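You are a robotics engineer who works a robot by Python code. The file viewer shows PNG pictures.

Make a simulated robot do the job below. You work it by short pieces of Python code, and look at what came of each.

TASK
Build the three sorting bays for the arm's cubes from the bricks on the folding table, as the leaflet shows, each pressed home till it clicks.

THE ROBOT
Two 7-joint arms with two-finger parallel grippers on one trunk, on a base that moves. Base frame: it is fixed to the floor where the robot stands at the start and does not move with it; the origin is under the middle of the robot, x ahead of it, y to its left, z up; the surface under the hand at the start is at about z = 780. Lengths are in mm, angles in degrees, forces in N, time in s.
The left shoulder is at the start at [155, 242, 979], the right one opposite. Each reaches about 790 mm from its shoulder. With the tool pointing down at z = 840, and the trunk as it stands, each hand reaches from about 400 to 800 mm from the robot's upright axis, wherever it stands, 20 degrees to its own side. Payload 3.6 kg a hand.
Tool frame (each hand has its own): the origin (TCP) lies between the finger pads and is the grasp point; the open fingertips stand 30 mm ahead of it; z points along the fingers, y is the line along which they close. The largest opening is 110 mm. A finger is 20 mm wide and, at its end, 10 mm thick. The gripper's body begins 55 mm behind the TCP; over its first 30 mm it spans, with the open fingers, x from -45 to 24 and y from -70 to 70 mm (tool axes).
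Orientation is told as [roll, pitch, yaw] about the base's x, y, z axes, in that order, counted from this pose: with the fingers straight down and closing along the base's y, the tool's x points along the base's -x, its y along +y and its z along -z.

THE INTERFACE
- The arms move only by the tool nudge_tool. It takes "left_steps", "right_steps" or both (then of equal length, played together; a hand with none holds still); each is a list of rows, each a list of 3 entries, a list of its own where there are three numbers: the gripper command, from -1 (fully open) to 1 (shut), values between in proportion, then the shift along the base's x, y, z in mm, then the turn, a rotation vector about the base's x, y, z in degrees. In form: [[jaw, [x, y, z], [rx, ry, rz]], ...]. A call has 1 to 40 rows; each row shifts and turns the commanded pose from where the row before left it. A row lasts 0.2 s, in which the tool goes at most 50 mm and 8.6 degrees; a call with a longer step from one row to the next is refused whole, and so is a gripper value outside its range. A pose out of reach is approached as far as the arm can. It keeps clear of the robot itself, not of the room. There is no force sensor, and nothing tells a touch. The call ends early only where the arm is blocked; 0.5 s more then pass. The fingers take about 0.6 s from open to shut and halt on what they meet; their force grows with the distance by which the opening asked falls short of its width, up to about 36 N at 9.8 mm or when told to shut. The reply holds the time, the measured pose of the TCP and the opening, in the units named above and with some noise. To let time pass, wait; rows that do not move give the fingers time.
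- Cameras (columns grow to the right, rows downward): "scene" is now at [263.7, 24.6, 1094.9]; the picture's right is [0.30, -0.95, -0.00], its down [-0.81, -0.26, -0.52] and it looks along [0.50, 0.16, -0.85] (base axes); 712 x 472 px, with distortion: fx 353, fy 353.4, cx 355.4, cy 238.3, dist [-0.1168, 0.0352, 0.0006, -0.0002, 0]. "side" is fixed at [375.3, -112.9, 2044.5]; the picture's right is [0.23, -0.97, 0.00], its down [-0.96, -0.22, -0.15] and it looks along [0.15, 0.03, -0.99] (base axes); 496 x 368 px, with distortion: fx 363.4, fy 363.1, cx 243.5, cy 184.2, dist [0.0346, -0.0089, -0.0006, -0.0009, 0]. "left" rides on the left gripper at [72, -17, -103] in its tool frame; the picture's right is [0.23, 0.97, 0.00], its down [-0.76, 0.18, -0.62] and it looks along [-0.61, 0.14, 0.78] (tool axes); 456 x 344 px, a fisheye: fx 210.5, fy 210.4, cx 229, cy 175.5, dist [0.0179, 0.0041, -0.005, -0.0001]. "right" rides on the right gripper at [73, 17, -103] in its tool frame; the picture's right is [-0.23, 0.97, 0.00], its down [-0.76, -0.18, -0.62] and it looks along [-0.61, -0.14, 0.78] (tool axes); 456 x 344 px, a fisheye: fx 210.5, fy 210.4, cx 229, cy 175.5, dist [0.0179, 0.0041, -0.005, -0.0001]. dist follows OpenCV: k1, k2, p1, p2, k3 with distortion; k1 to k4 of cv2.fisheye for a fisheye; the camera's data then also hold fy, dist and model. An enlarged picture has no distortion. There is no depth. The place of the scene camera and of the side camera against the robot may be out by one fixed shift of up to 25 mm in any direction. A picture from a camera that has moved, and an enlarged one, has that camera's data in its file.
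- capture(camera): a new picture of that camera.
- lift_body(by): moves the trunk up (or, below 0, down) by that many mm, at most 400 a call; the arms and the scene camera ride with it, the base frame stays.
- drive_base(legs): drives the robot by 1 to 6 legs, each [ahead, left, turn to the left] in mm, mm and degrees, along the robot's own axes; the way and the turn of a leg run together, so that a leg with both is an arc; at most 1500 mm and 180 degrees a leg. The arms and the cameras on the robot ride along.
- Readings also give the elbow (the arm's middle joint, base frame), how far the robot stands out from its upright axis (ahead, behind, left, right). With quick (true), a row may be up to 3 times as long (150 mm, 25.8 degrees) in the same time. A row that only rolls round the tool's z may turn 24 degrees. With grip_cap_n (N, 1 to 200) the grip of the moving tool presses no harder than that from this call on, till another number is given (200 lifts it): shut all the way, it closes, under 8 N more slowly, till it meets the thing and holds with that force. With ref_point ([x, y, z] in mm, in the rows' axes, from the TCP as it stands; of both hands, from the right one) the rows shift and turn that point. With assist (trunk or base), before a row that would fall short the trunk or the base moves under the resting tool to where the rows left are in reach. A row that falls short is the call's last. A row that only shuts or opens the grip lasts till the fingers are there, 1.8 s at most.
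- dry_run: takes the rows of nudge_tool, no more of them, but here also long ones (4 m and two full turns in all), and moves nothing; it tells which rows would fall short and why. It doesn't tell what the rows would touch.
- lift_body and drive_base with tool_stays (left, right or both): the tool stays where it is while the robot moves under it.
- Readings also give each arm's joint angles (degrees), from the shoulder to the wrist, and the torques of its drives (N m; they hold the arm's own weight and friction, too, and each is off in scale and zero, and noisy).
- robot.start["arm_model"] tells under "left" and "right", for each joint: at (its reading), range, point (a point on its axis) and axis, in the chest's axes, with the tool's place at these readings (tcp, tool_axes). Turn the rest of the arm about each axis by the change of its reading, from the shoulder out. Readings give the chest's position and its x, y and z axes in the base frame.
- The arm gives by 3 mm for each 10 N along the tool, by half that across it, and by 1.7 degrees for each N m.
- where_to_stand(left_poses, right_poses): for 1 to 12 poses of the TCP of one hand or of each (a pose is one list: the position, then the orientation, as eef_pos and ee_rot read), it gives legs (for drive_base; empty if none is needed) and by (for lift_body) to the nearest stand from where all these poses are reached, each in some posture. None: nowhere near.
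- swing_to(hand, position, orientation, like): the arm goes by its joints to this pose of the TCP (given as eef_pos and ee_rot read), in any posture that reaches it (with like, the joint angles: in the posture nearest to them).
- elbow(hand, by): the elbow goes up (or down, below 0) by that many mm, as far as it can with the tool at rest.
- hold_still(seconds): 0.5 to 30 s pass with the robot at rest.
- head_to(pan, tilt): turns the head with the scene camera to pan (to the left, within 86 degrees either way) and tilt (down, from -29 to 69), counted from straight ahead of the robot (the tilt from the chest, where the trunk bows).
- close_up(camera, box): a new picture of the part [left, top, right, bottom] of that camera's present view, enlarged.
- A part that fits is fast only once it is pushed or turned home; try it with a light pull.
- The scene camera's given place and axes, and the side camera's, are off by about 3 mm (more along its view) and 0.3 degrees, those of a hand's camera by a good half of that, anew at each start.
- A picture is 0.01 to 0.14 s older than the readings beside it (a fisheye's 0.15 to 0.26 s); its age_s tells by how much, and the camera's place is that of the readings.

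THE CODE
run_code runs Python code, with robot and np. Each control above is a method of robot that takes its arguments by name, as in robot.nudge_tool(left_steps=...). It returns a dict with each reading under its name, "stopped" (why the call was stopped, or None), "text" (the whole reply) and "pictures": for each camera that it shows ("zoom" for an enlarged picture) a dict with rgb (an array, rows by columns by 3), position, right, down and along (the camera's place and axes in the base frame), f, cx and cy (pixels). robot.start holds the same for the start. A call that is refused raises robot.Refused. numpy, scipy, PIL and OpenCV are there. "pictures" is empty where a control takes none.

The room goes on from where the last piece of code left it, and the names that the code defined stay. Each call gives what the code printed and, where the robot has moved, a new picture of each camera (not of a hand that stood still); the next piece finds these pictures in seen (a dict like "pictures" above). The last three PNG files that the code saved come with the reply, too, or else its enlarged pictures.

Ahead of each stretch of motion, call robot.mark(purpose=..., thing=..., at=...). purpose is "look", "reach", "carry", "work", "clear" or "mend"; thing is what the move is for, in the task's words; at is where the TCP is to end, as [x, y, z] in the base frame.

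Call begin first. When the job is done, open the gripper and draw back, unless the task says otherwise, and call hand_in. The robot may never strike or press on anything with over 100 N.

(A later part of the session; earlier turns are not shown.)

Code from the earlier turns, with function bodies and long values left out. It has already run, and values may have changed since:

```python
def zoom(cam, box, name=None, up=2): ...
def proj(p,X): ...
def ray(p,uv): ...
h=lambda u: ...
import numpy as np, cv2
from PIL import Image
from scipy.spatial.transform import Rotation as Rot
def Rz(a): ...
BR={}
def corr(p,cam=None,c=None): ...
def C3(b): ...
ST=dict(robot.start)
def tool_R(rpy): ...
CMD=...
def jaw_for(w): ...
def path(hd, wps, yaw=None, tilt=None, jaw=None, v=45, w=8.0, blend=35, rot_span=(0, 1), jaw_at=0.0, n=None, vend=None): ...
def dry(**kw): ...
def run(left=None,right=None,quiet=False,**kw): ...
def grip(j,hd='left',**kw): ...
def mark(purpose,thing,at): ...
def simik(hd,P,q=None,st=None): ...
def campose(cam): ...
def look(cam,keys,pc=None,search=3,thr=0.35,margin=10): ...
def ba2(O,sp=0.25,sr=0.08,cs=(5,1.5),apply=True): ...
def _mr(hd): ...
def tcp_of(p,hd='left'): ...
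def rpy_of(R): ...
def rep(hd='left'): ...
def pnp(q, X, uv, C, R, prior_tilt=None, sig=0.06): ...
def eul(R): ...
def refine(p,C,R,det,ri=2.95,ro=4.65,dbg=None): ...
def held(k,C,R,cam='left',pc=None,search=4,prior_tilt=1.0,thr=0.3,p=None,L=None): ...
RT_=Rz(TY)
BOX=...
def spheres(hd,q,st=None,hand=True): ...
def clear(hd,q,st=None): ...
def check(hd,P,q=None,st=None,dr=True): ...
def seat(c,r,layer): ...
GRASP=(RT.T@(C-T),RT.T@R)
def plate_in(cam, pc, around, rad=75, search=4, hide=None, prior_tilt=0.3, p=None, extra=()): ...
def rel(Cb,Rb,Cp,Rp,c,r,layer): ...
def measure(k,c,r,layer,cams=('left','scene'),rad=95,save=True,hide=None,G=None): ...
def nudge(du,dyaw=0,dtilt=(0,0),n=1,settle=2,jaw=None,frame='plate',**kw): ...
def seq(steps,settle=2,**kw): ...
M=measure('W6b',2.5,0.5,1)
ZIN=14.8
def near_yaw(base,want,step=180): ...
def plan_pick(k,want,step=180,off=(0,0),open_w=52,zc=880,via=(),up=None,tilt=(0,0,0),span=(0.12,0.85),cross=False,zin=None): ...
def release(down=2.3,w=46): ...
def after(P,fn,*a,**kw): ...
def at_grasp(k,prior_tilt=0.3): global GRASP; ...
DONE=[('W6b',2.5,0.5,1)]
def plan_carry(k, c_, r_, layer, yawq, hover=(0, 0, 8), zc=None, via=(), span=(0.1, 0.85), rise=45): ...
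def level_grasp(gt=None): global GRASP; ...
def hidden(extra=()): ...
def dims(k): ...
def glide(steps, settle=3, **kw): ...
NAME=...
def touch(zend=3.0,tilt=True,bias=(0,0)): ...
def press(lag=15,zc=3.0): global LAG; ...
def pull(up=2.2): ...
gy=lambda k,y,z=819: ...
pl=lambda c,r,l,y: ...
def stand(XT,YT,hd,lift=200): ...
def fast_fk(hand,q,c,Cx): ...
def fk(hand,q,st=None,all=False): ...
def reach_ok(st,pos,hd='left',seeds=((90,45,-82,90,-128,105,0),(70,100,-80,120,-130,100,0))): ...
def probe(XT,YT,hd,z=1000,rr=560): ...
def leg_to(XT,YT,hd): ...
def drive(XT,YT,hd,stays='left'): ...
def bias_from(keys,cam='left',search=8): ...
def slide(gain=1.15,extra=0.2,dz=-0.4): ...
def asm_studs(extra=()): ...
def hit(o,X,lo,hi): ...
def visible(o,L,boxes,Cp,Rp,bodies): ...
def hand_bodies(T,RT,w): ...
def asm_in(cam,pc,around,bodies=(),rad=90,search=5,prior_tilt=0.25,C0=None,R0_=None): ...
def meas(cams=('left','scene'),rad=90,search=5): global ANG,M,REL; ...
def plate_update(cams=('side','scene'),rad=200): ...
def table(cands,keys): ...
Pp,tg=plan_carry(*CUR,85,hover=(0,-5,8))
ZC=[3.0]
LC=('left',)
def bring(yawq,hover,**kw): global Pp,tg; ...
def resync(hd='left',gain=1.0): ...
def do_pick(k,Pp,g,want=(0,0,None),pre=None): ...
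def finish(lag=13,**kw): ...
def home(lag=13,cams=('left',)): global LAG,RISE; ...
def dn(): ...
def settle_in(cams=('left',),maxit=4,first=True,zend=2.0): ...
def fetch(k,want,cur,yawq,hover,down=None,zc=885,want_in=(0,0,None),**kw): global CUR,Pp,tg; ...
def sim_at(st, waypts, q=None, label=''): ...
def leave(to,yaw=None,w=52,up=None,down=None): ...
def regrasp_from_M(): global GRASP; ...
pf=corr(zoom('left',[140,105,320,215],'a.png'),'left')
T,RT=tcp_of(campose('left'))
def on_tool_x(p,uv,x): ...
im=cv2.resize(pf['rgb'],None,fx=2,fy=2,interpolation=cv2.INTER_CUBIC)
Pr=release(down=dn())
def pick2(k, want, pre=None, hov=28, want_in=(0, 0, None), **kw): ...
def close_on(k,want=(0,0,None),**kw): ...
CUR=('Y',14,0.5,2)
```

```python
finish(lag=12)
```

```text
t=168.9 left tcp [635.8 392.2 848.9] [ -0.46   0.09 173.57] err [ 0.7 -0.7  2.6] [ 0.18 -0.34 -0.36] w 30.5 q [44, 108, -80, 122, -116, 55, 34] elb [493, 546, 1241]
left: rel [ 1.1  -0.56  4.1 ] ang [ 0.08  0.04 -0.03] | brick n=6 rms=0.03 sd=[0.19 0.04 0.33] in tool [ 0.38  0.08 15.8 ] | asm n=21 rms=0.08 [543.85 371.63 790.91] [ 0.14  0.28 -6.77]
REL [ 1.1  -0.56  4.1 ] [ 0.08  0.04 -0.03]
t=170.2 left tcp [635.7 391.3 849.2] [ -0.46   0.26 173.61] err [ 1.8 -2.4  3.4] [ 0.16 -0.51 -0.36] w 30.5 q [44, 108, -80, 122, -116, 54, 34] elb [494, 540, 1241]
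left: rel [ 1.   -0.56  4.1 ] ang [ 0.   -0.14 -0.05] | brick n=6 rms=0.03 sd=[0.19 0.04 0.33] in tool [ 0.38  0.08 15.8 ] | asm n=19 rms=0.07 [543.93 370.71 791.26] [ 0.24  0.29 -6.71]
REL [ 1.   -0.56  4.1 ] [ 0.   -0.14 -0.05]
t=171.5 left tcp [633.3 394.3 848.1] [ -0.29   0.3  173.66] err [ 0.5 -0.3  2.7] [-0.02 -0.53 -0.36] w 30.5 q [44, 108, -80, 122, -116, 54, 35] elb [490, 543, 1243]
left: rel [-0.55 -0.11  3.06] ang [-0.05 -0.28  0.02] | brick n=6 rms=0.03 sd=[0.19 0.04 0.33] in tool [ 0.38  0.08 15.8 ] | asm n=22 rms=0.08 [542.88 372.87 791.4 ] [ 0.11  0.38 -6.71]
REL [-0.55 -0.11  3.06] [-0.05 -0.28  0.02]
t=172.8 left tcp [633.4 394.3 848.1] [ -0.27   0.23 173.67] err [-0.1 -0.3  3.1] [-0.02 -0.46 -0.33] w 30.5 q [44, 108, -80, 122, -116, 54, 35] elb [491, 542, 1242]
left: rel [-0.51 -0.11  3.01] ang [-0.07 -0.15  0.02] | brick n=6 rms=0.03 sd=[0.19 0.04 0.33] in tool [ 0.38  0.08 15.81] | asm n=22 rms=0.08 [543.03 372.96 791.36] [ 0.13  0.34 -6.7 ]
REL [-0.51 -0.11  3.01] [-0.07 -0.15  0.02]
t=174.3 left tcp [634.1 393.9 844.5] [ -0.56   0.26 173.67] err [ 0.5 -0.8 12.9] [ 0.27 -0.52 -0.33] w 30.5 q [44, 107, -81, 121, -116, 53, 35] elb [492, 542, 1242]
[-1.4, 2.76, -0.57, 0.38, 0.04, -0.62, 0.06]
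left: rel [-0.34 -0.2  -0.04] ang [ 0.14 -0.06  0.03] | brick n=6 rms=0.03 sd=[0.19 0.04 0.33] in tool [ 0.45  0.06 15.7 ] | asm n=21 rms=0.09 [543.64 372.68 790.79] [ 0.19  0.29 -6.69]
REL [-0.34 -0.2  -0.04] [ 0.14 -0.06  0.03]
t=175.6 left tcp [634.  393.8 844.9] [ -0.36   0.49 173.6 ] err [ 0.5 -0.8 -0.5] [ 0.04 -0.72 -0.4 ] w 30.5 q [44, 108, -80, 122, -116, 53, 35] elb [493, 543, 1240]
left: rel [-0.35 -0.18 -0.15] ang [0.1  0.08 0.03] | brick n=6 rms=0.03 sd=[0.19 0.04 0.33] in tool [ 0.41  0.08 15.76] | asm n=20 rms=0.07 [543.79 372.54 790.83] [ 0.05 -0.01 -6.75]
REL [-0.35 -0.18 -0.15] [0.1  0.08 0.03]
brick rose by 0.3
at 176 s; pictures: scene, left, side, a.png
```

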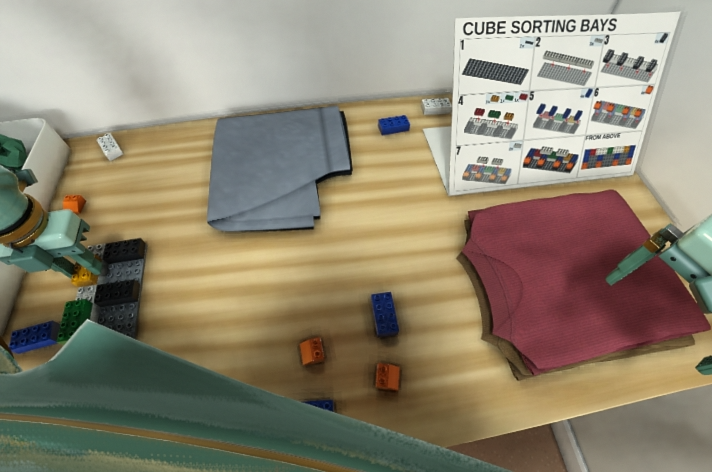

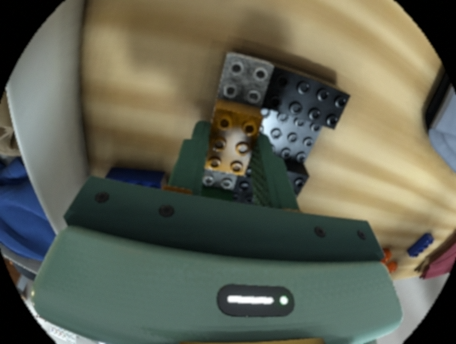

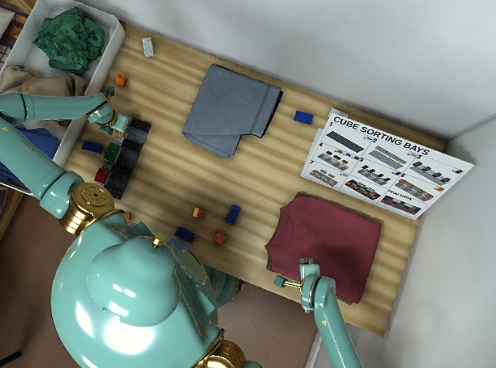

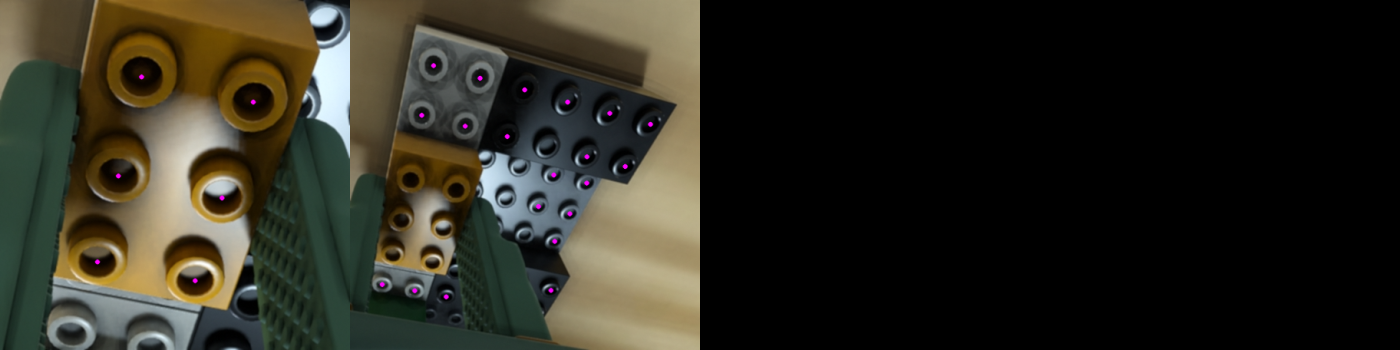

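```python
z0=M['left'][2][2]; DONE.pop()
glide([(0,0,2.0)]); meas(LC); RISE=0.3+M['left'][2][2]-z0; print(RISE)
if REL[2]<0.6: DONE.append(CUR)
def settle_in(cams=('left',),maxit=4,first=True,zend=2.2):
    if first: touch(zend=zend); ZC[0]=zend; meas(cams)
    for i in range(maxit+1):
        lat=np.linalg.norm(REL[:2])
        if REL[2]<4.75 and (lat<0.33 or (REL[2]<3.85 and lat<0.55) or (REL[2]<3.5 and lat<0.8)): return True
        if i==maxit or lat>4: break
        dz=-0.2 if REL[2]<4.75 else -(REL[2]-3.0)
        slide(gain=1.25,extra=0.25,dz=dz) if lat>=0.33 else glide([(0,0,dz)])
        ZC[0]=max(ZC[0]-0.2,1.5); meas(cams)
    return False
def home(lag=13,cams=('left',)):
    global LAG,RISE
    press(lag=lag,zc=ZC[0]); meas(cams)
    if REL[2]>0.8: print('NOT HOME'); return False
    z0=M['left'][2][2]
    pull(up=2.6); meas(cams)
    RISE=M['left'][2][2]-z0; print('brick rose by',round(RISE,1))
    if REL[2]>0.8: print('CAME FREE'); return False
    DONE.append(CUR)
    return True
```

```text
t=176.5 left tcp [633.8 394.8 848.4] [ -0.37   0.44 173.6 ] err [0.3 0.1 1.1] [ 0.05 -0.68 -0.4 ] w 30.5 q [44, 108, -80, 122, -116, 53, 35] elb [494, 541, 1243]
left: rel [-0.33 -0.14 -0.05] ang [0.14 0.09 0.01] | brick n=6 rms=0.03 sd=[0.19 0.04 0.33] in tool [ 0.41  0.08 15.78] | asm n=19 rms=0.07 [543.55 373.39 794.32] [ 0.03  0.02 -6.74]
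REL [-0.33 -0.14 -0.05] [0.14 0.09 0.01]
3.836969416139709
at 177 s; pictures: scene, side, a.png
```

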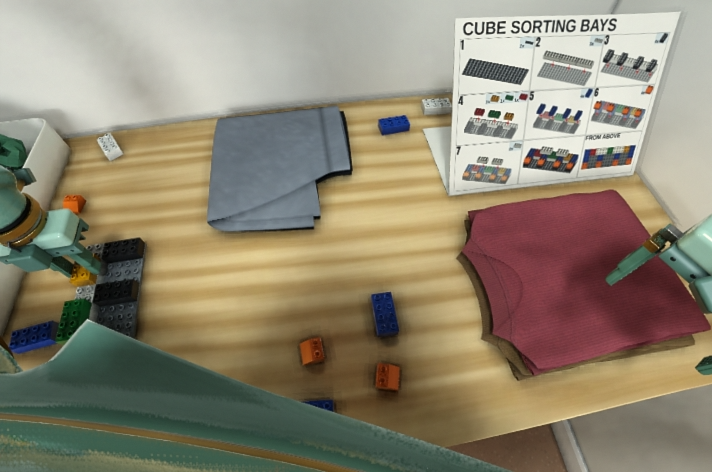

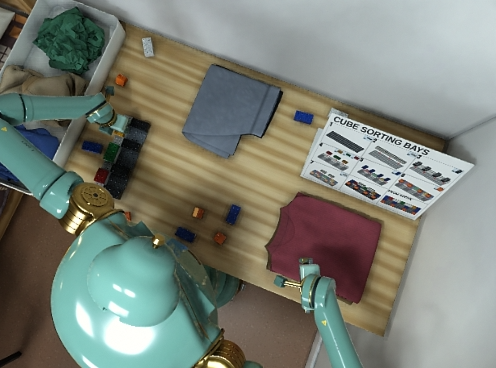

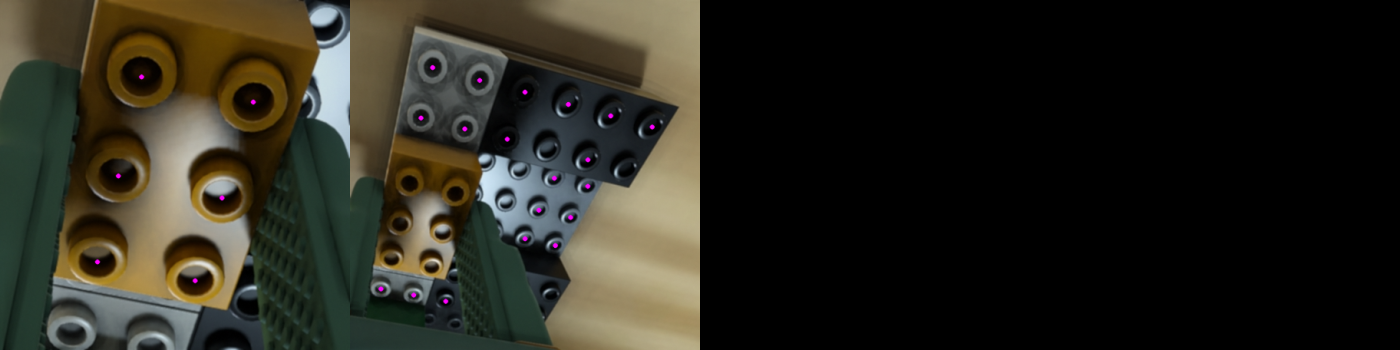

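```python
pick2('B1',178,pre=release(down=3.3),zc=905,open_w=77,cross=True,want_in=(0,0,15.0))
plate_update(('side','scene'))
CUR=('B1',16.5,1.5,2)
bring(173,(5.5,0,9),zc=905)
```

```text
11 rows; end q [50, 123, -103, 124, -110, 36, 30] maxerr 0.1 elb [424, 557, 1286] clear {'tray': 37, 'clothes': 47} 
t=179.2 left tcp [554.4 486.7 850.1] [  -0.23    0.05 -179.54] err [-0.2 -0.8  2.4] [ 0.23 -0.04 -0.25] w 77.7 q [52, 123, -103, 124, -110, 38, 30] elb [420, 561, 1287]
B1 in tool [ 0.87  1.39 46.75] yaw diff 0.05 n 7 rms 0.035 vs map [ 0.7 -2.  -1.3]
t=180.4 left tcp [556.7 485.8 815.9] [  -0.09   -0.1  -179.55] err [ 1.1 -0.5  0. ] [ 0.09  0.1  -0.26] w 77.7 q [55, 117, -109, 121, -116, 35, 36] elb [435, 563, 1259]
B1 in tool [-1.38 -0.49 12.69] yaw diff 0.07 n 8 rms 0.014 vs map [ 0.6 -1.3 -1.4]
t=181.5 left tcp [554.7 486.  819. ] [  -0.13    0.02 -179.66] err [ 0.6 -0.8  0.8] [ 0.13 -0.02 -0.37] w 62.5 q [54, 118, -108, 121, -116, 35, 35] elb [436, 561, 1260]
B1 in tool [-1.07  0.03 15.11] yaw diff 0.07 n 8 rms 0.019 vs map [-1.  -1.5 -0.7]
side plate [545.58 374.33 791.27] [545.53 374.17 791.68] [-0.01 -0.1  -6.58] 80 0.2
scene plate [546.66 372.39 791.75] [546.69 372.44 791.68] [-0.02 -0.04 -6.6 ] 53 0.08
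12 rows; end q [43, 101, -71, 114, -113, 63, 28] maxerr 0.2 elb [514, 534, 1217] clear {'tray': 19, 'clothes': 48} every row is in reach
t=184.0 left tcp [680.3 373.1 855.7] [ -0.13   0.05 173.23] err [-0.7 -1.1  2. ] [-0.   -0.03 -0.12] w 62.5 q [42, 102, -70, 115, -113, 62, 28] elb [515, 533, 1219]
left: rel [ 5.55 -0.48 11.2 ] ang [-0.26 -0.02 -0.04] | brick n=7 rms=0.04 sd=[0.11 0.03 0.17] in tool [-0.96  0.08 14.96] | asm n=9 rms=0.04 [544.76 373.62 791.59] [ 0.31  0.23 -6.7 ]
REL [ 5.55 -0.48 11.2 ] [-0.26 -0.02 -0.04]
at 184 s; pictures: scene, left, side, a.png
```

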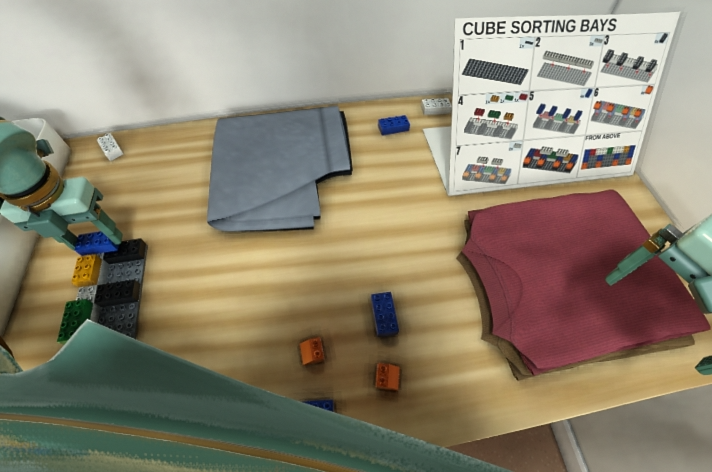

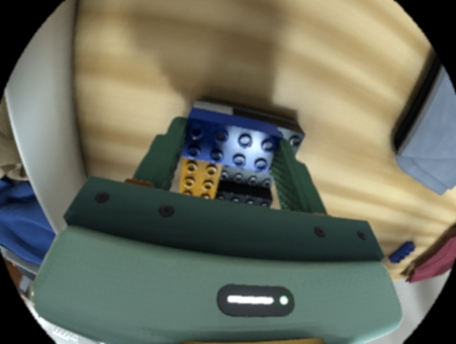

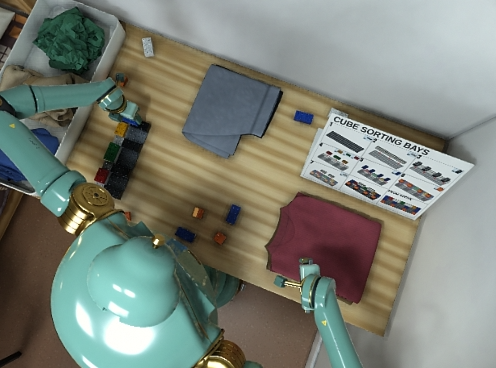

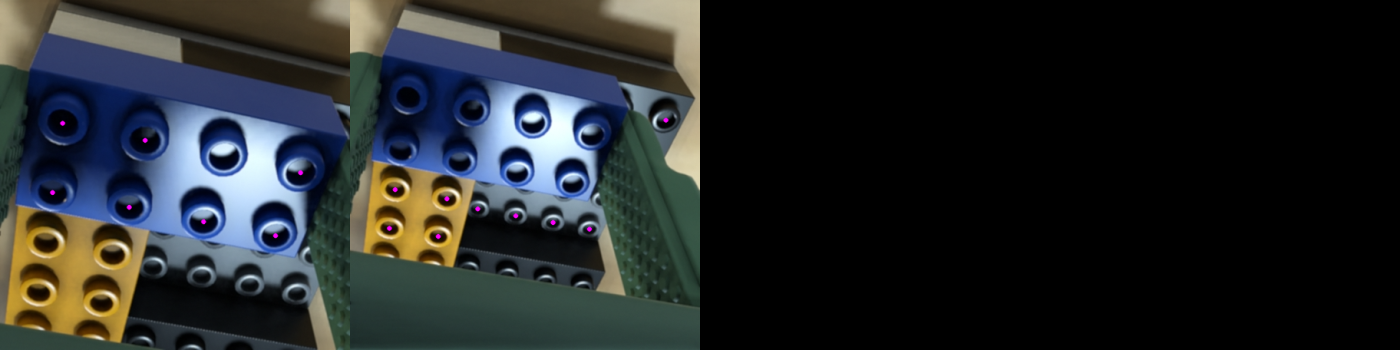

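```python
finish(lag=13)
```

```text
t=185.5 left tcp [675.  374.7 847.3] [ -0.06   0.3  173.29] err [-0.6 -0.4  2.6] [-0.36 -0.26 -0.1 ] w 62.5 q [41, 102, -71, 115, -114, 60, 30] elb [515, 534, 1220]
left: rel [-0.27  0.12  3.31] ang [-0.31 -0.18 -0.03] | brick n=7 rms=0.04 sd=[0.1  0.03 0.17] in tool [-1.01  0.1  15.04] | asm n=9 rms=0.05 [545.16 373.66 790.98] [ 0.28  0.23 -6.61]
REL [-0.27  0.12  3.31] [-0.31 -0.18 -0.03]
t=187.0 left tcp [673.7 374.6 844.3] [ -0.34   0.32 173.33] err [-1.9 -0.5 14.8] [-0.08 -0.31 -0.06] w 62.5 q [41, 101, -71, 114, -114, 60, 30] elb [518, 534, 1217]
[-1.26, 3.99, -0.81, -0.75, -0.27, -0.46, 0.01]
left: rel [-0.1   0.01 -0.03] ang [-0.03 -0.   -0.02] | brick n=7 rms=0.04 sd=[0.1  0.03 0.17] in tool [-1.    0.1  15.01] | asm n=9 rms=0.04 [543.76 373.64 791.29] [ 0.29  0.21 -6.57]
REL [-0.1   0.01 -0.03] [-0.03 -0.   -0.02]
t=188.3 left tcp [675.7 375.7 846.3] [ -0.35   0.51 173.39] err [0.2 0.6 1.2] [-0.1  -0.51 -0.  ] w 62.5 q [41, 102, -71, 115, -114, 59, 30] elb [515, 536, 1217]
left: rel [-0.12  0.02 -0.1 ] ang [-0.08  0.05  0.  ] | brick n=7 rms=0.04 sd=[0.1  0.03 0.17] in tool [-0.99  0.1  14.99] | asm n=9 rms=0.07 [546.08 374.65 792.72] [ 0.34 -0.06 -6.54]
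REL [-0.12  0.02 -0.1 ] [-0.08  0.05  0.  ]
brick rose by 2.0
at 188 s; pictures: scene, left, side, a.png
```

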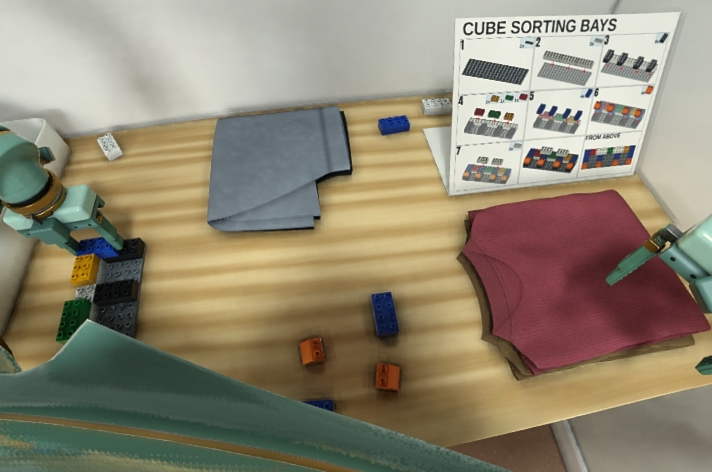

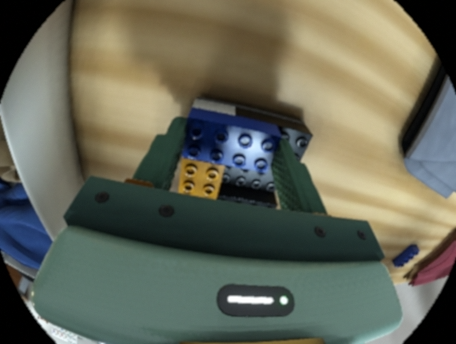

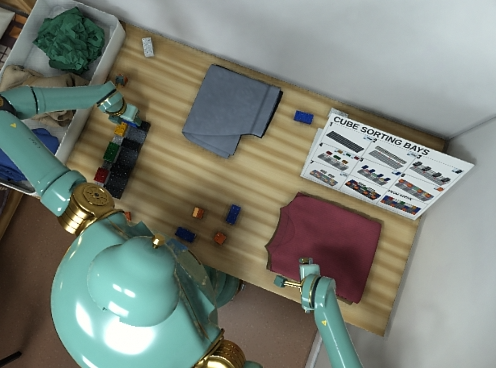

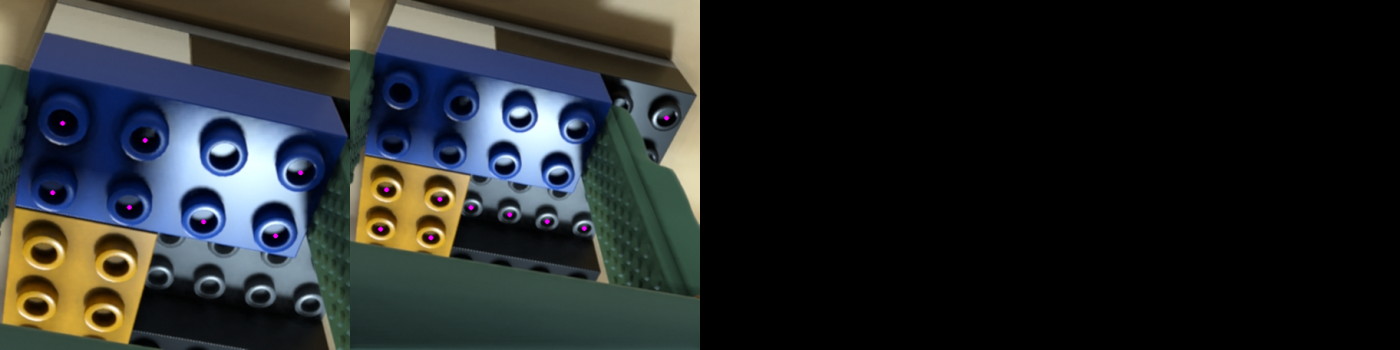

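```python
def release(down=2.3,w=None):
    c=CMD['left']; p=c['pos']-[0,0,down]; w=w or ST['left_grip_width']+15
    return [(p,c['R'],c['jaw'],c['yaw']),(p,c['R'],jaw_for(w),c['yaw'])]
def plan_pick(k,want,step=180,off=(0,0),open_w=52,zc=880,via=(),up=None,tilt=(0,0,0),span=(0.12,0.85),cross=False,zin=None):
    b=BR[k]; c=CMD['left']; yaw=near_yaw(b['yaw']+(90 if cross else 0),want,step)
    R=Rot.from_rotvec(np.radians(tilt)).as_matrix()@tool_R([0,0,yaw])
    g=C3(b)+Rz(b['yaw'])@np.array([off[0],off[1],0])-R[:,2]*(zin or ZIN)
    up=max(zc,c['pos'][2]+40) if up is None else up
    wps=([[*c['pos'][:2],up]] if up else [])+list(via)+[[g[0],g[1],zc],g]
    P=path('left',wps,yaw=yaw,tilt=tilt,jaw=jaw_for(open_w),rot_span=span,blend=30,jaw_at=0.25)
    return P+[P[-1]]*2,g
Pr=release(down=dn())
for want in(81,261):
    Pp,g=after(Pr,plan_pick,'B4',want,zc=890,cross=True,open_w=84); check('left',Pr+Pp)
```

```text
22 rows; end q [64, 19, -89, 113, -162, 114, -9] maxerr 0.2 elb [596, 190, 1012] clear {} every row is in reach
22 rows; end q [62, 19, -87, 113, -164, 116, 169] maxerr 0.2 elb [591, 193, 1004] clear {} every row is in reach
at 188 s; pictures: scene, side
```

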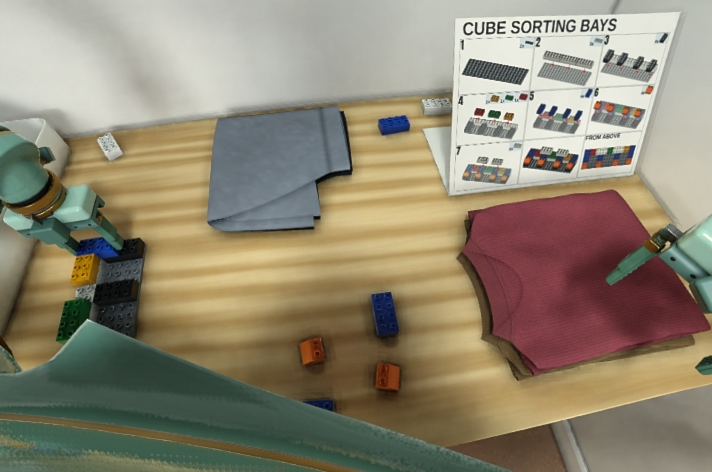

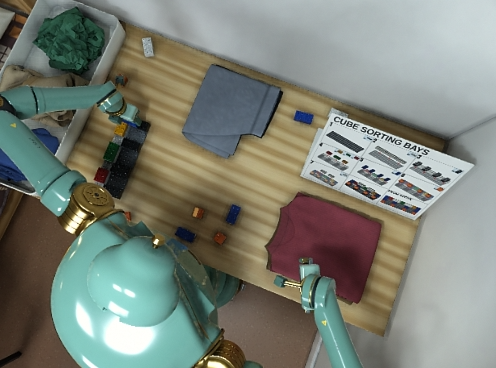

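```python
def bring(yawq,hover,**kw):
    global Pp,tg
    Pp,tg=plan_carry(*CUR,yawq,hover=hover,**kw)
    check('left',Pp,dr=False); t=dry(left=Pp)
    if 'every row' not in t: raise RuntimeError(t)
    mark('carry',NAME[CUR[0]],tg); run(left=Pp); meas(LC,search=6)
fetch('B4',81,(11.5,1.5,2),173,None,zc=890,cross=True,open_w=84)
bring(173,(0,0,27.5),zc=900,span=(0.05,0.8))
```

```text
22 rows; end q [64, 19, -89, 113, -162, 114, -9] maxerr 0.2 elb [596, 190, 1012] clear {} 
t=193.1 left tcp [439.4 -52.1 822.2] [-0.15  0.08 81.18] err [-0.   1.2  2.7] [-0.1  -0.14  0.08] w 84.3 q [74, 19, -99, 114, -151, 102, 2] elb [616, 176, 1052]
B4 in tool [ 0.91  0.85 18.44] yaw diff -0.14 n 8 rms 0.018 vs map [-1.   0.4 -0.9]
t=194.2 left tcp [438.8 -54.1 818.7] [-0.01  0.12 81.06] err [0.4 0.  3. ] [-0.12  0.01 -0.04] w 62.4 q [73, 19, -99, 113, -151, 102, 2] elb [612, 174, 1049]
B4 in tool [ 0.36  0.05 14.75] yaw diff -0.03 n 8 rms 0.016 vs map [-0.7 -1.1 -0.6]
scene plate [548.43 374.17 791.56] [548.36 374.09 791.68] [-0.01 -0.05 -6.52] 56 0.08
side plate [547.06 375.75 791.67] [547.06 375.74 791.68] [-0.04  0.03 -6.46] 36 0.12
21 rows; end q [52, 113, -86, 131, -120, 57, 37] maxerr 31.6 elb [463, 553, 1255] clear {} 
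Traceback (most recent call last):
  File "code92", line 9, in <module>
    bring(173,(0,0,27.5),zc=900,span=(0.05,0.8))
    ~~~~~^^^^^^^^^^^^^^^^^^^^^^^^^^^^^^^^^^^^^^^
  File "code92", line 6, in bring
    if 'every row' not in t: raise RuntimeError(t)
                             ^^^^^^^^^^^^^^^^^^^^^
RuntimeError: left hand would fall short: row 9, 10, 11, 12, 13, 14, 15, 16 (row 9: joint 4 at its end (1 is at the shoulder); short by 24.0 mm and 7.0 degrees; another posture of the arm reaches the last pose; with assist the robot looks for a place from which the rows are in reach)
at 194 s; pictures: scene, left, side, a.png
```

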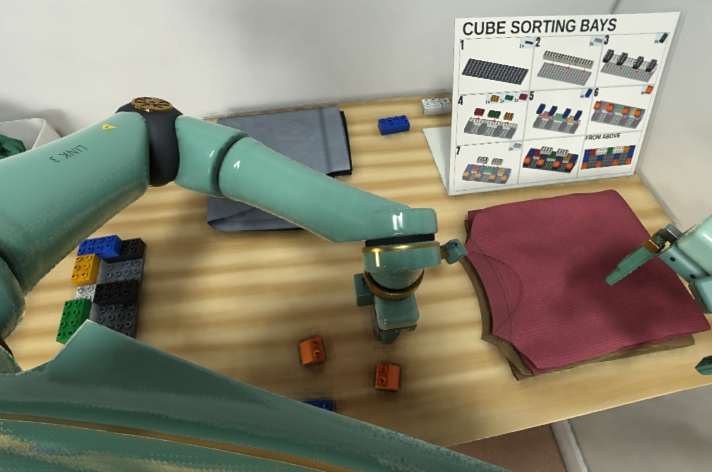

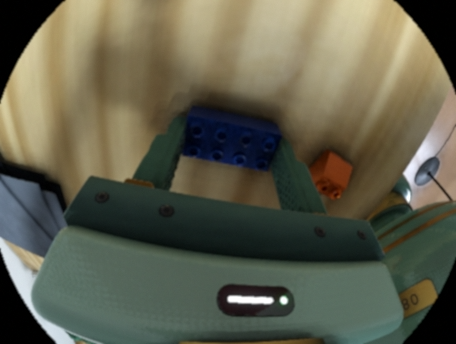

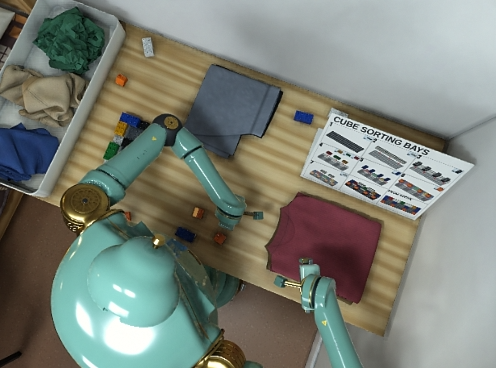

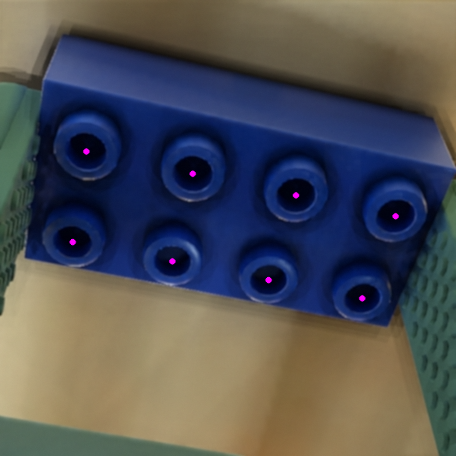

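```python
BR['PL'].update(x=547.1,y=375.7,yaw=-6.5)
bring(173,(0,0,27.5),zc=897,span=(0.05,0.8),via=[[620,170,897]])
```

```text
21 rows; end q [55, 114, -89, 131, -121, 59, 36] maxerr 0.1 elb [459, 555, 1252] clear {} 
t=198.5 left tcp [594.8 387.3 871.4] [ -0.16   0.02 173.76] err [-1.5  1.5 -0.4] [0.16 0.09 0.23] w 62.4 q [59, 114, -91, 132, -122, 61, 35] elb [453, 558, 1246]
left: rel [-0.9   2.19 27.49] ang [ 0.13 -0.02  0.25] | brick n=7 rms=0.03 sd=[0.1  0.03 0.17] in tool [ 0.24  0.07 15.  ] | asm n=33 rms=0.10 [545.75 374.6  790.8 ] [ 0.08  0.34 -6.5 ]
REL [-0.9   2.19 27.49] [ 0.13 -0.02  0.25]
at 199 s; pictures: scene, left, side, a.png
```

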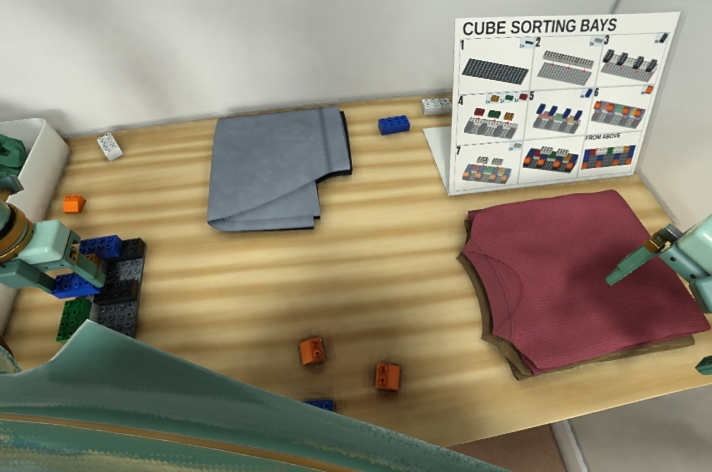

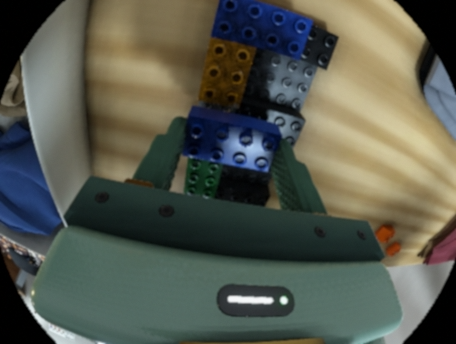

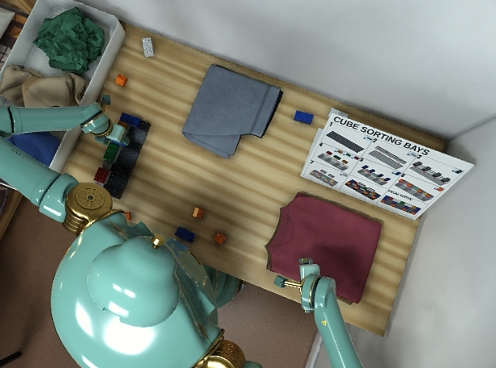

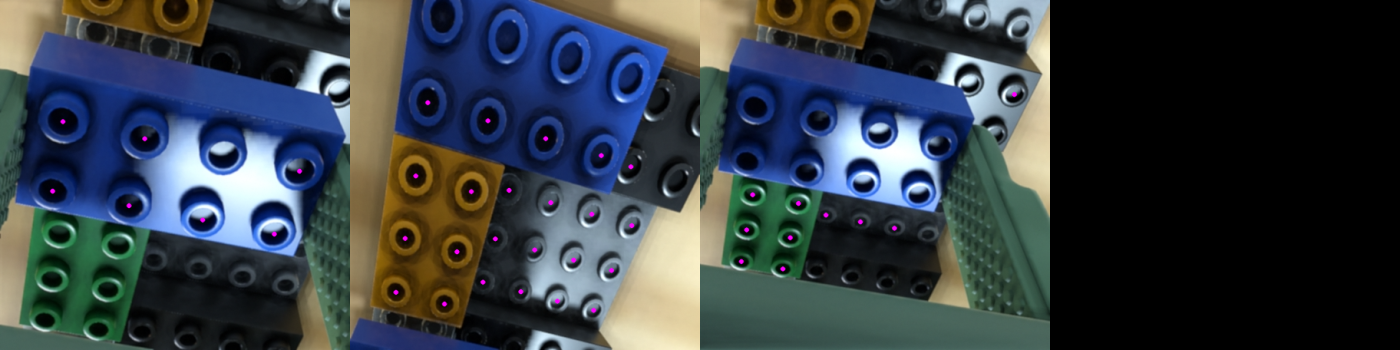

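```python
def mouth():
    u,v,z=REL; u+=0.15; a=ANG
    glide([(-u*0.6,-v*0.6,-(z-21.5)*0.5,-a[2]*0.6,-a[0]*.6,-a[1]*.6),(-u*0.4,-v*0.4,-(z-21.5)*0.5,-a[2]*0.4,-a[0]*.4,-a[1]*.4),(0,0,-2.2),(0,0,-2.2)]); meas(LC)
mouth()
```

```text
t=200.0 left tcp [596.2 382.1 863.4] [  0.07   0.08 173.17] err [-0.5 -1.5  2. ] [ 0.05  0.02 -0.11] w 62.4 q [59, 112, -92, 131, -123, 60, 36] elb [457, 558, 1239]
left: rel [ 1.53 -2.2  19.07] ang [-0.17 -0.08 -0.27] | brick n=7 rms=0.03 sd=[0.1  0.03 0.17] in tool [ 0.23  0.07 15.  ] | asm n=36 rms=0.11 [545.38 374.13 791.2 ] [ 0.15  0.34 -6.58]
REL [ 1.53 -2.2  19.07] [-0.17 -0.08 -0.27]
at 200 s; pictures: scene, left, side, a.png
```

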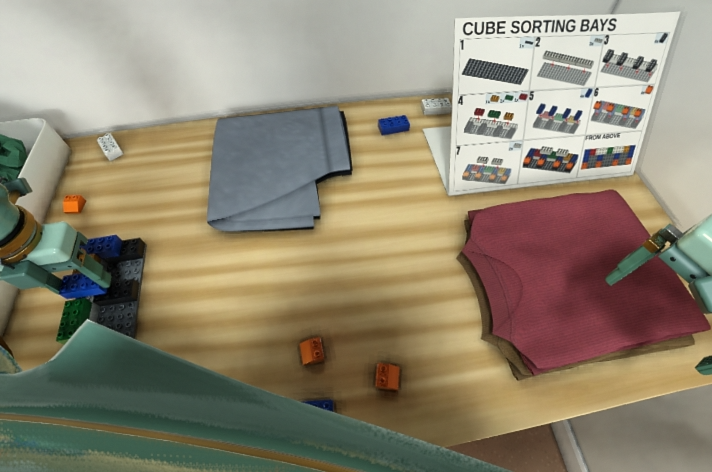

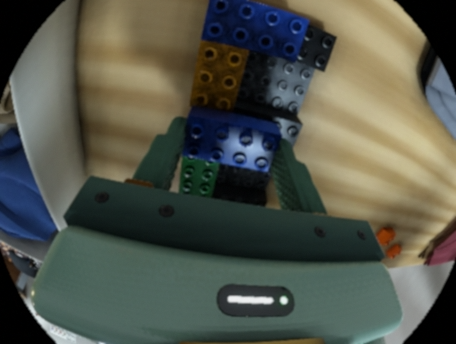

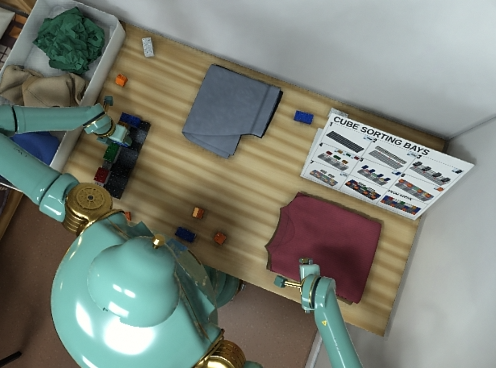

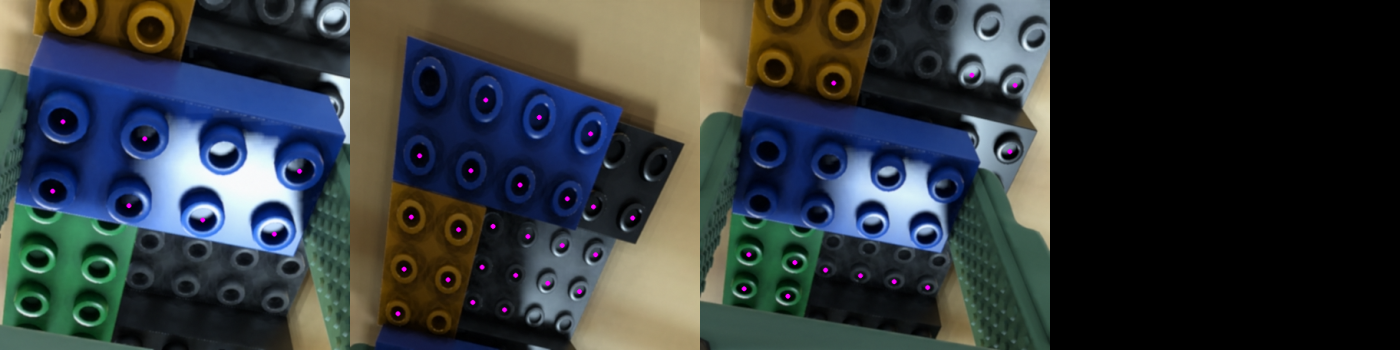

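```python
def find_slot(maxit=3):
    for i in range(maxit):
        if REL[2]<18.4: return True
        u,v=REL[0]+0.1,REL[1]
        du=-(u*1.2+0.3*np.sign(u)) if abs(u)>0.15 else 0
        glide([(du/4,-v*0.8/4,-0.1 if du else -0.4,-ANG[2]/4)]*4); meas(LC)
    return REL[2]<18.4
print(find_slot(1))
```

```text
t=201.5 left tcp [594.6 386.7 860.3] [  0.05   0.22 173.63] err [-0.1  1.1 -0.7] [ 0.06 -0.12  0.09] w 62.4 q [59, 113, -93, 131, -123, 58, 37] elb [458, 558, 1243]
left: rel [-0.59  0.86 16.19] ang [-0.17 -0.07  0.14] | brick n=7 rms=0.03 sd=[0.1  0.03 0.17] in tool [ 0.23  0.07 14.99] | asm n=34 rms=0.11 [545.66 375.43 790.85] [ 0.19  0.19 -6.53]
REL [-0.59  0.86 16.19] [-0.17 -0.07  0.14]
True
at 202 s; pictures: scene, left, side, a.png
```

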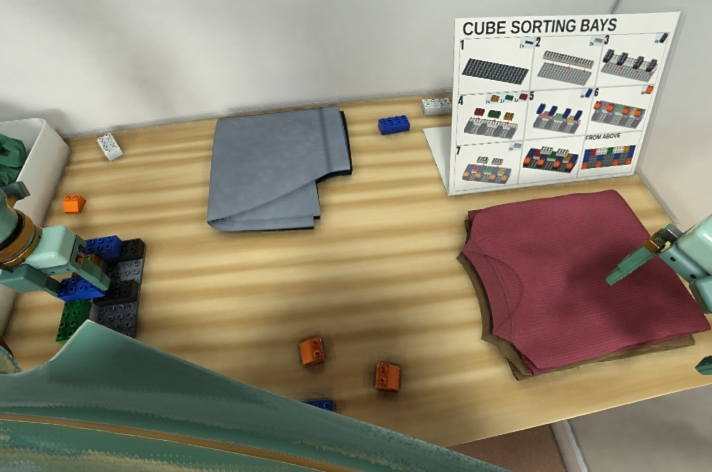

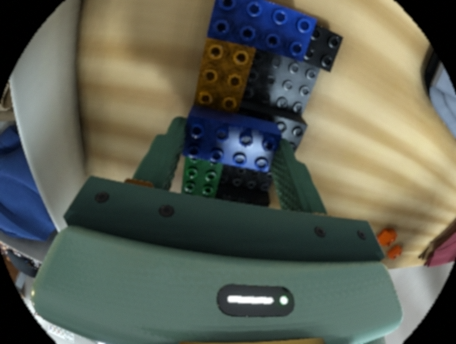

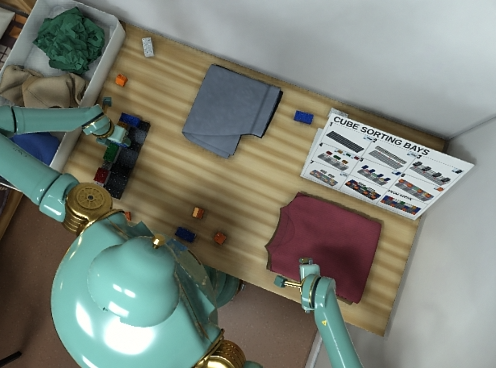

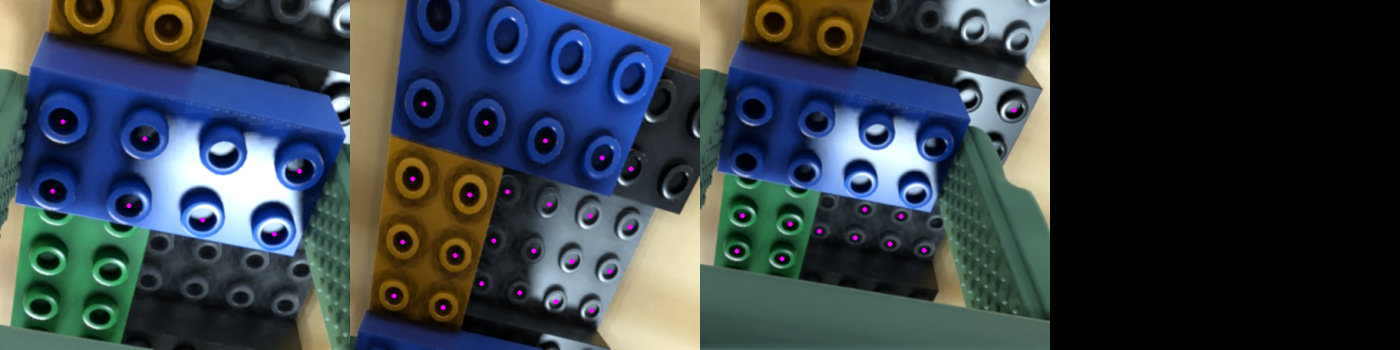

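```python
REL[0]*=0.6; REL[1]*=0.7
finish(lag=13)
```

```text
t=203.0 left tcp [596.3 385.6 848.2] [  0.02   0.31 173.53] err [1.3 0.8 1.2] [-0.1  -0.27  0.13] w 62.4 q [58, 110, -94, 130, -125, 57, 39] elb [469, 558, 1234]
left: rel [-0.27  0.01  3.68] ang [0.01 0.02 0.11] | brick n=7 rms=0.03 sd=[0.1  0.03 0.17] in tool [ 0.22  0.07 15.01] | asm n=35 rms=0.10 [547.32 375.13 791.14] [ 0.09  0.05 -6.6 ]
REL [-0.27  0.01  3.68] [0.01 0.02 0.11]
t=204.5 left tcp [595.7 384.3 843.2] [ -0.01   0.69 173.5 ] err [ 0.7 -0.5 11.4] [-0.12 -0.65  0.1 ] w 62.4 q [58, 110, -95, 129, -126, 56, 40] elb [471, 554, 1231]
[-3.6, 1.38, -2.76, 1.18, 0.7, 0.04, 0.06]
left: rel [-0.41  0.03 -0.08] ang [ 0.04 -0.41 -0.05] | brick n=7 rms=0.03 sd=[0.1  0.03 0.17] in tool [ 0.24  0.05 14.94] | asm n=35 rms=0.10 [546.9  373.66 790.12] [ 0.04  0.18 -6.46]
REL [-0.41  0.03 -0.08] [ 0.04 -0.41 -0.05]
t=205.8 left tcp [596.2 385.  848.2] [ -0.     0.36 173.6 ] err [1.2 0.2 0.8] [-0.09 -0.32  0.2 ] w 62.4 q [58, 111, -94, 130, -125, 56, 40] elb [467, 558, 1236]
left: rel [-0.3   0.04 -0.09] ang [ 0.05 -0.19 -0.05] | brick n=7 rms=0.03 sd=[0.1  0.03 0.17] in tool [ 0.24  0.06 14.94] | asm n=35 rms=0.09 [547.19 374.32 795.21] [ 0.03  0.27 -6.37]
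REL [-0.3   0.04 -0.09] [ 0.05 -0.19 -0.05]
brick rose by 5.0
at 206 s; pictures: scene, left, side, a.png
```

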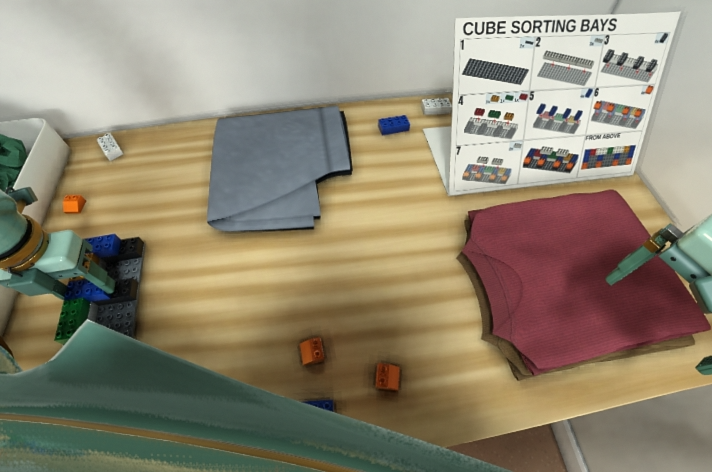

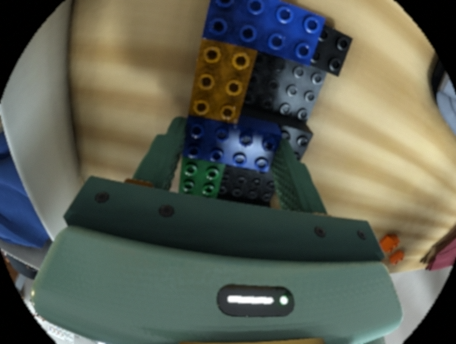

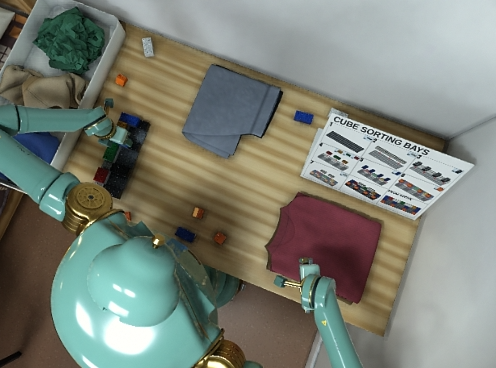

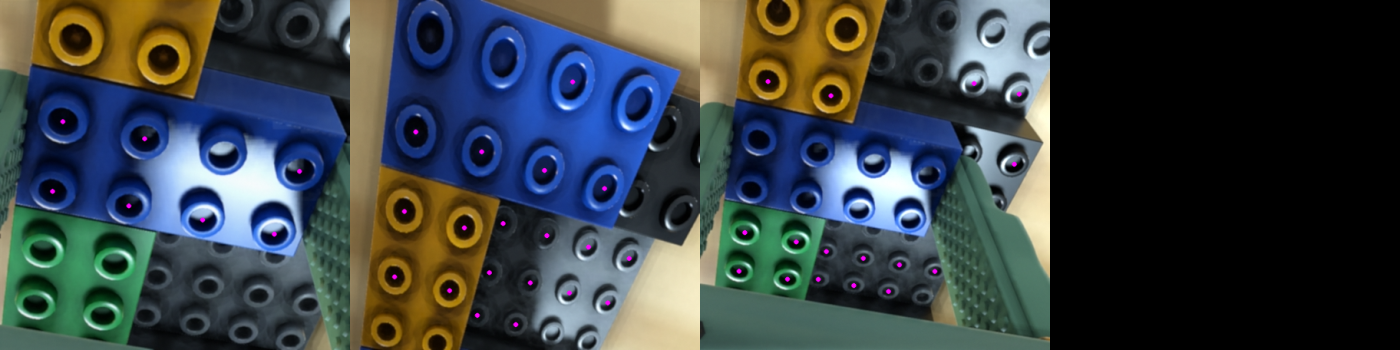

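```python
b=BR['B3']
for hd,XT,YT in((-55,140,60),(-60,140,100),(-60,140,60),(-65,140,100),(-70,140,130),(-70,140,80)):
    st=stand(XT,YT,hd)
    q=sim_at(st,[([690,150,897],175),([b['x']-10,b['y']+60,890],177),([b['x'],b['y'],885],177),([b['x'],b['y'],819],177)],label=str((hd,XT,YT)))
```

```text
(-55, 140, 60) 13 rows; end q [75, 35, -72, 38, -133, 92, 26] maxerr 0.1 elb [660, 1, 1080] clear {'back': 45, 'jeans': 73, 'leaf': 12} 
(-60, 140, 100) 13 rows; end q [75, 37, -72, 36, -131, 92, 28] maxerr 0.1 elb [666, 5, 1082] clear {'back': 45, 'jeans': 73, 'leaf': 12} 
(-60, 140, 60) 13 rows; end q [71, 46, -70, 49, -132, 92, 31] maxerr 0.0 elb [679, 15, 1079] clear {'back': 45, 'jeans': 73, 'leaf': 12} 
(-65, 140, 100) 13 rows; end q [70, 48, -70, 48, -130, 91, 33] maxerr 0.1 elb [685, 18, 1082] clear {'back': 45, 'jeans': 73, 'leaf': 12} 
(-70, 140, 130) 13 rows; end q [69, 52, -70, 48, -128, 90, 35] maxerr 0.1 elb [691, 21, 1086] clear {'back': 45, 'jeans': 73, 'leaf': 12} 
(-70, 140, 80) 13 rows; end q [63, 61, -67, 60, -126, 89, 37] maxerr 0.0 elb [699, 24, 1091] clear {'back': 45, 'jeans': 73, 'leaf': 12}
at 206 s; pictures: none, as the robot has not moved
```

```python
def overlay(cam,box,hd='left',up=2):
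    p=corr(zoom(cam,box),cam); im=cv2.resize(p['rgb'],None,fx=up,fy=up,interpolation=cv2.INTER_CUBIC)
    q=ST[hd+'_joint angles']; Sp=spheres(hd,q); T=fk(hd,q)[0]; d0=tcp_of(campose(hd),hd)[0]-T
    for i,s in enumerate(Sp):
        X=s[:3]+d0; uv=(proj(p,X)+.5)*up-.5; z=(X-p['position'])@p['along']
        if z>50: cv2.circle(im,tuple(int(v) for v in uv),int(s[3]*p['f']*up/z),(255,0,255) if i!=24 else (255,255,0),1,cv2.LINE_AA)
    return im
Image.fromarray(overlay('side',[0,85,150,195])).save('a.png')
Image.fromarray(overlay('side',[260,230,400,340],'right')).save('b.png')
st=stand(140,70,-62); q=sim_at(st,[([690,150,897],175),([b['x']-10,b['y']+60,890],177),([b['x'],b['y'],885],177),([b['x'],b['y'],819],177)])
Sp=spheres('left',q,st); X=Sp[:,:3]@RT_
for i in range(len(Sp)):
    d=min(np.linalg.norm(np.maximum(np.maximum(lo-X[i],X[i]-hi),0))-Sp[i,3] for k,(lo,hi) in BOX.items() if k.startswith('leaf'))
    if d<45: print(i,X[i].round(),Sp[i,3],round(d))
```

```text
13 rows; end q [70, 48, -69, 50, -131, 92, 32] maxerr 0.0 elb [683, 17, 1081] clear {'back': 45, 'jeans': 73, 'leaf': 12} 
15 [ 860.  -94. 1009.] 48.0 34
16 [ 860.  -94. 1009.] 50.0 32
17 [ 860.  -94. 1001.] 50.0 32
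18 [860. -94. 993.] 50.0 32
19 [860. -94. 985.] 50.0 32
20 [860. -94. 978.] 50.0 32
21 [860. -94. 970.] 50.0 32
22 [860. -94. 962.] 50.0 32
23 [860. -94. 954.] 50.0 32
34 [ 835. -152.  889.] 15.0 13
35 [ 835. -152.  919.] 15.0 13
at 206 s; pictures: a.png, b.png
```

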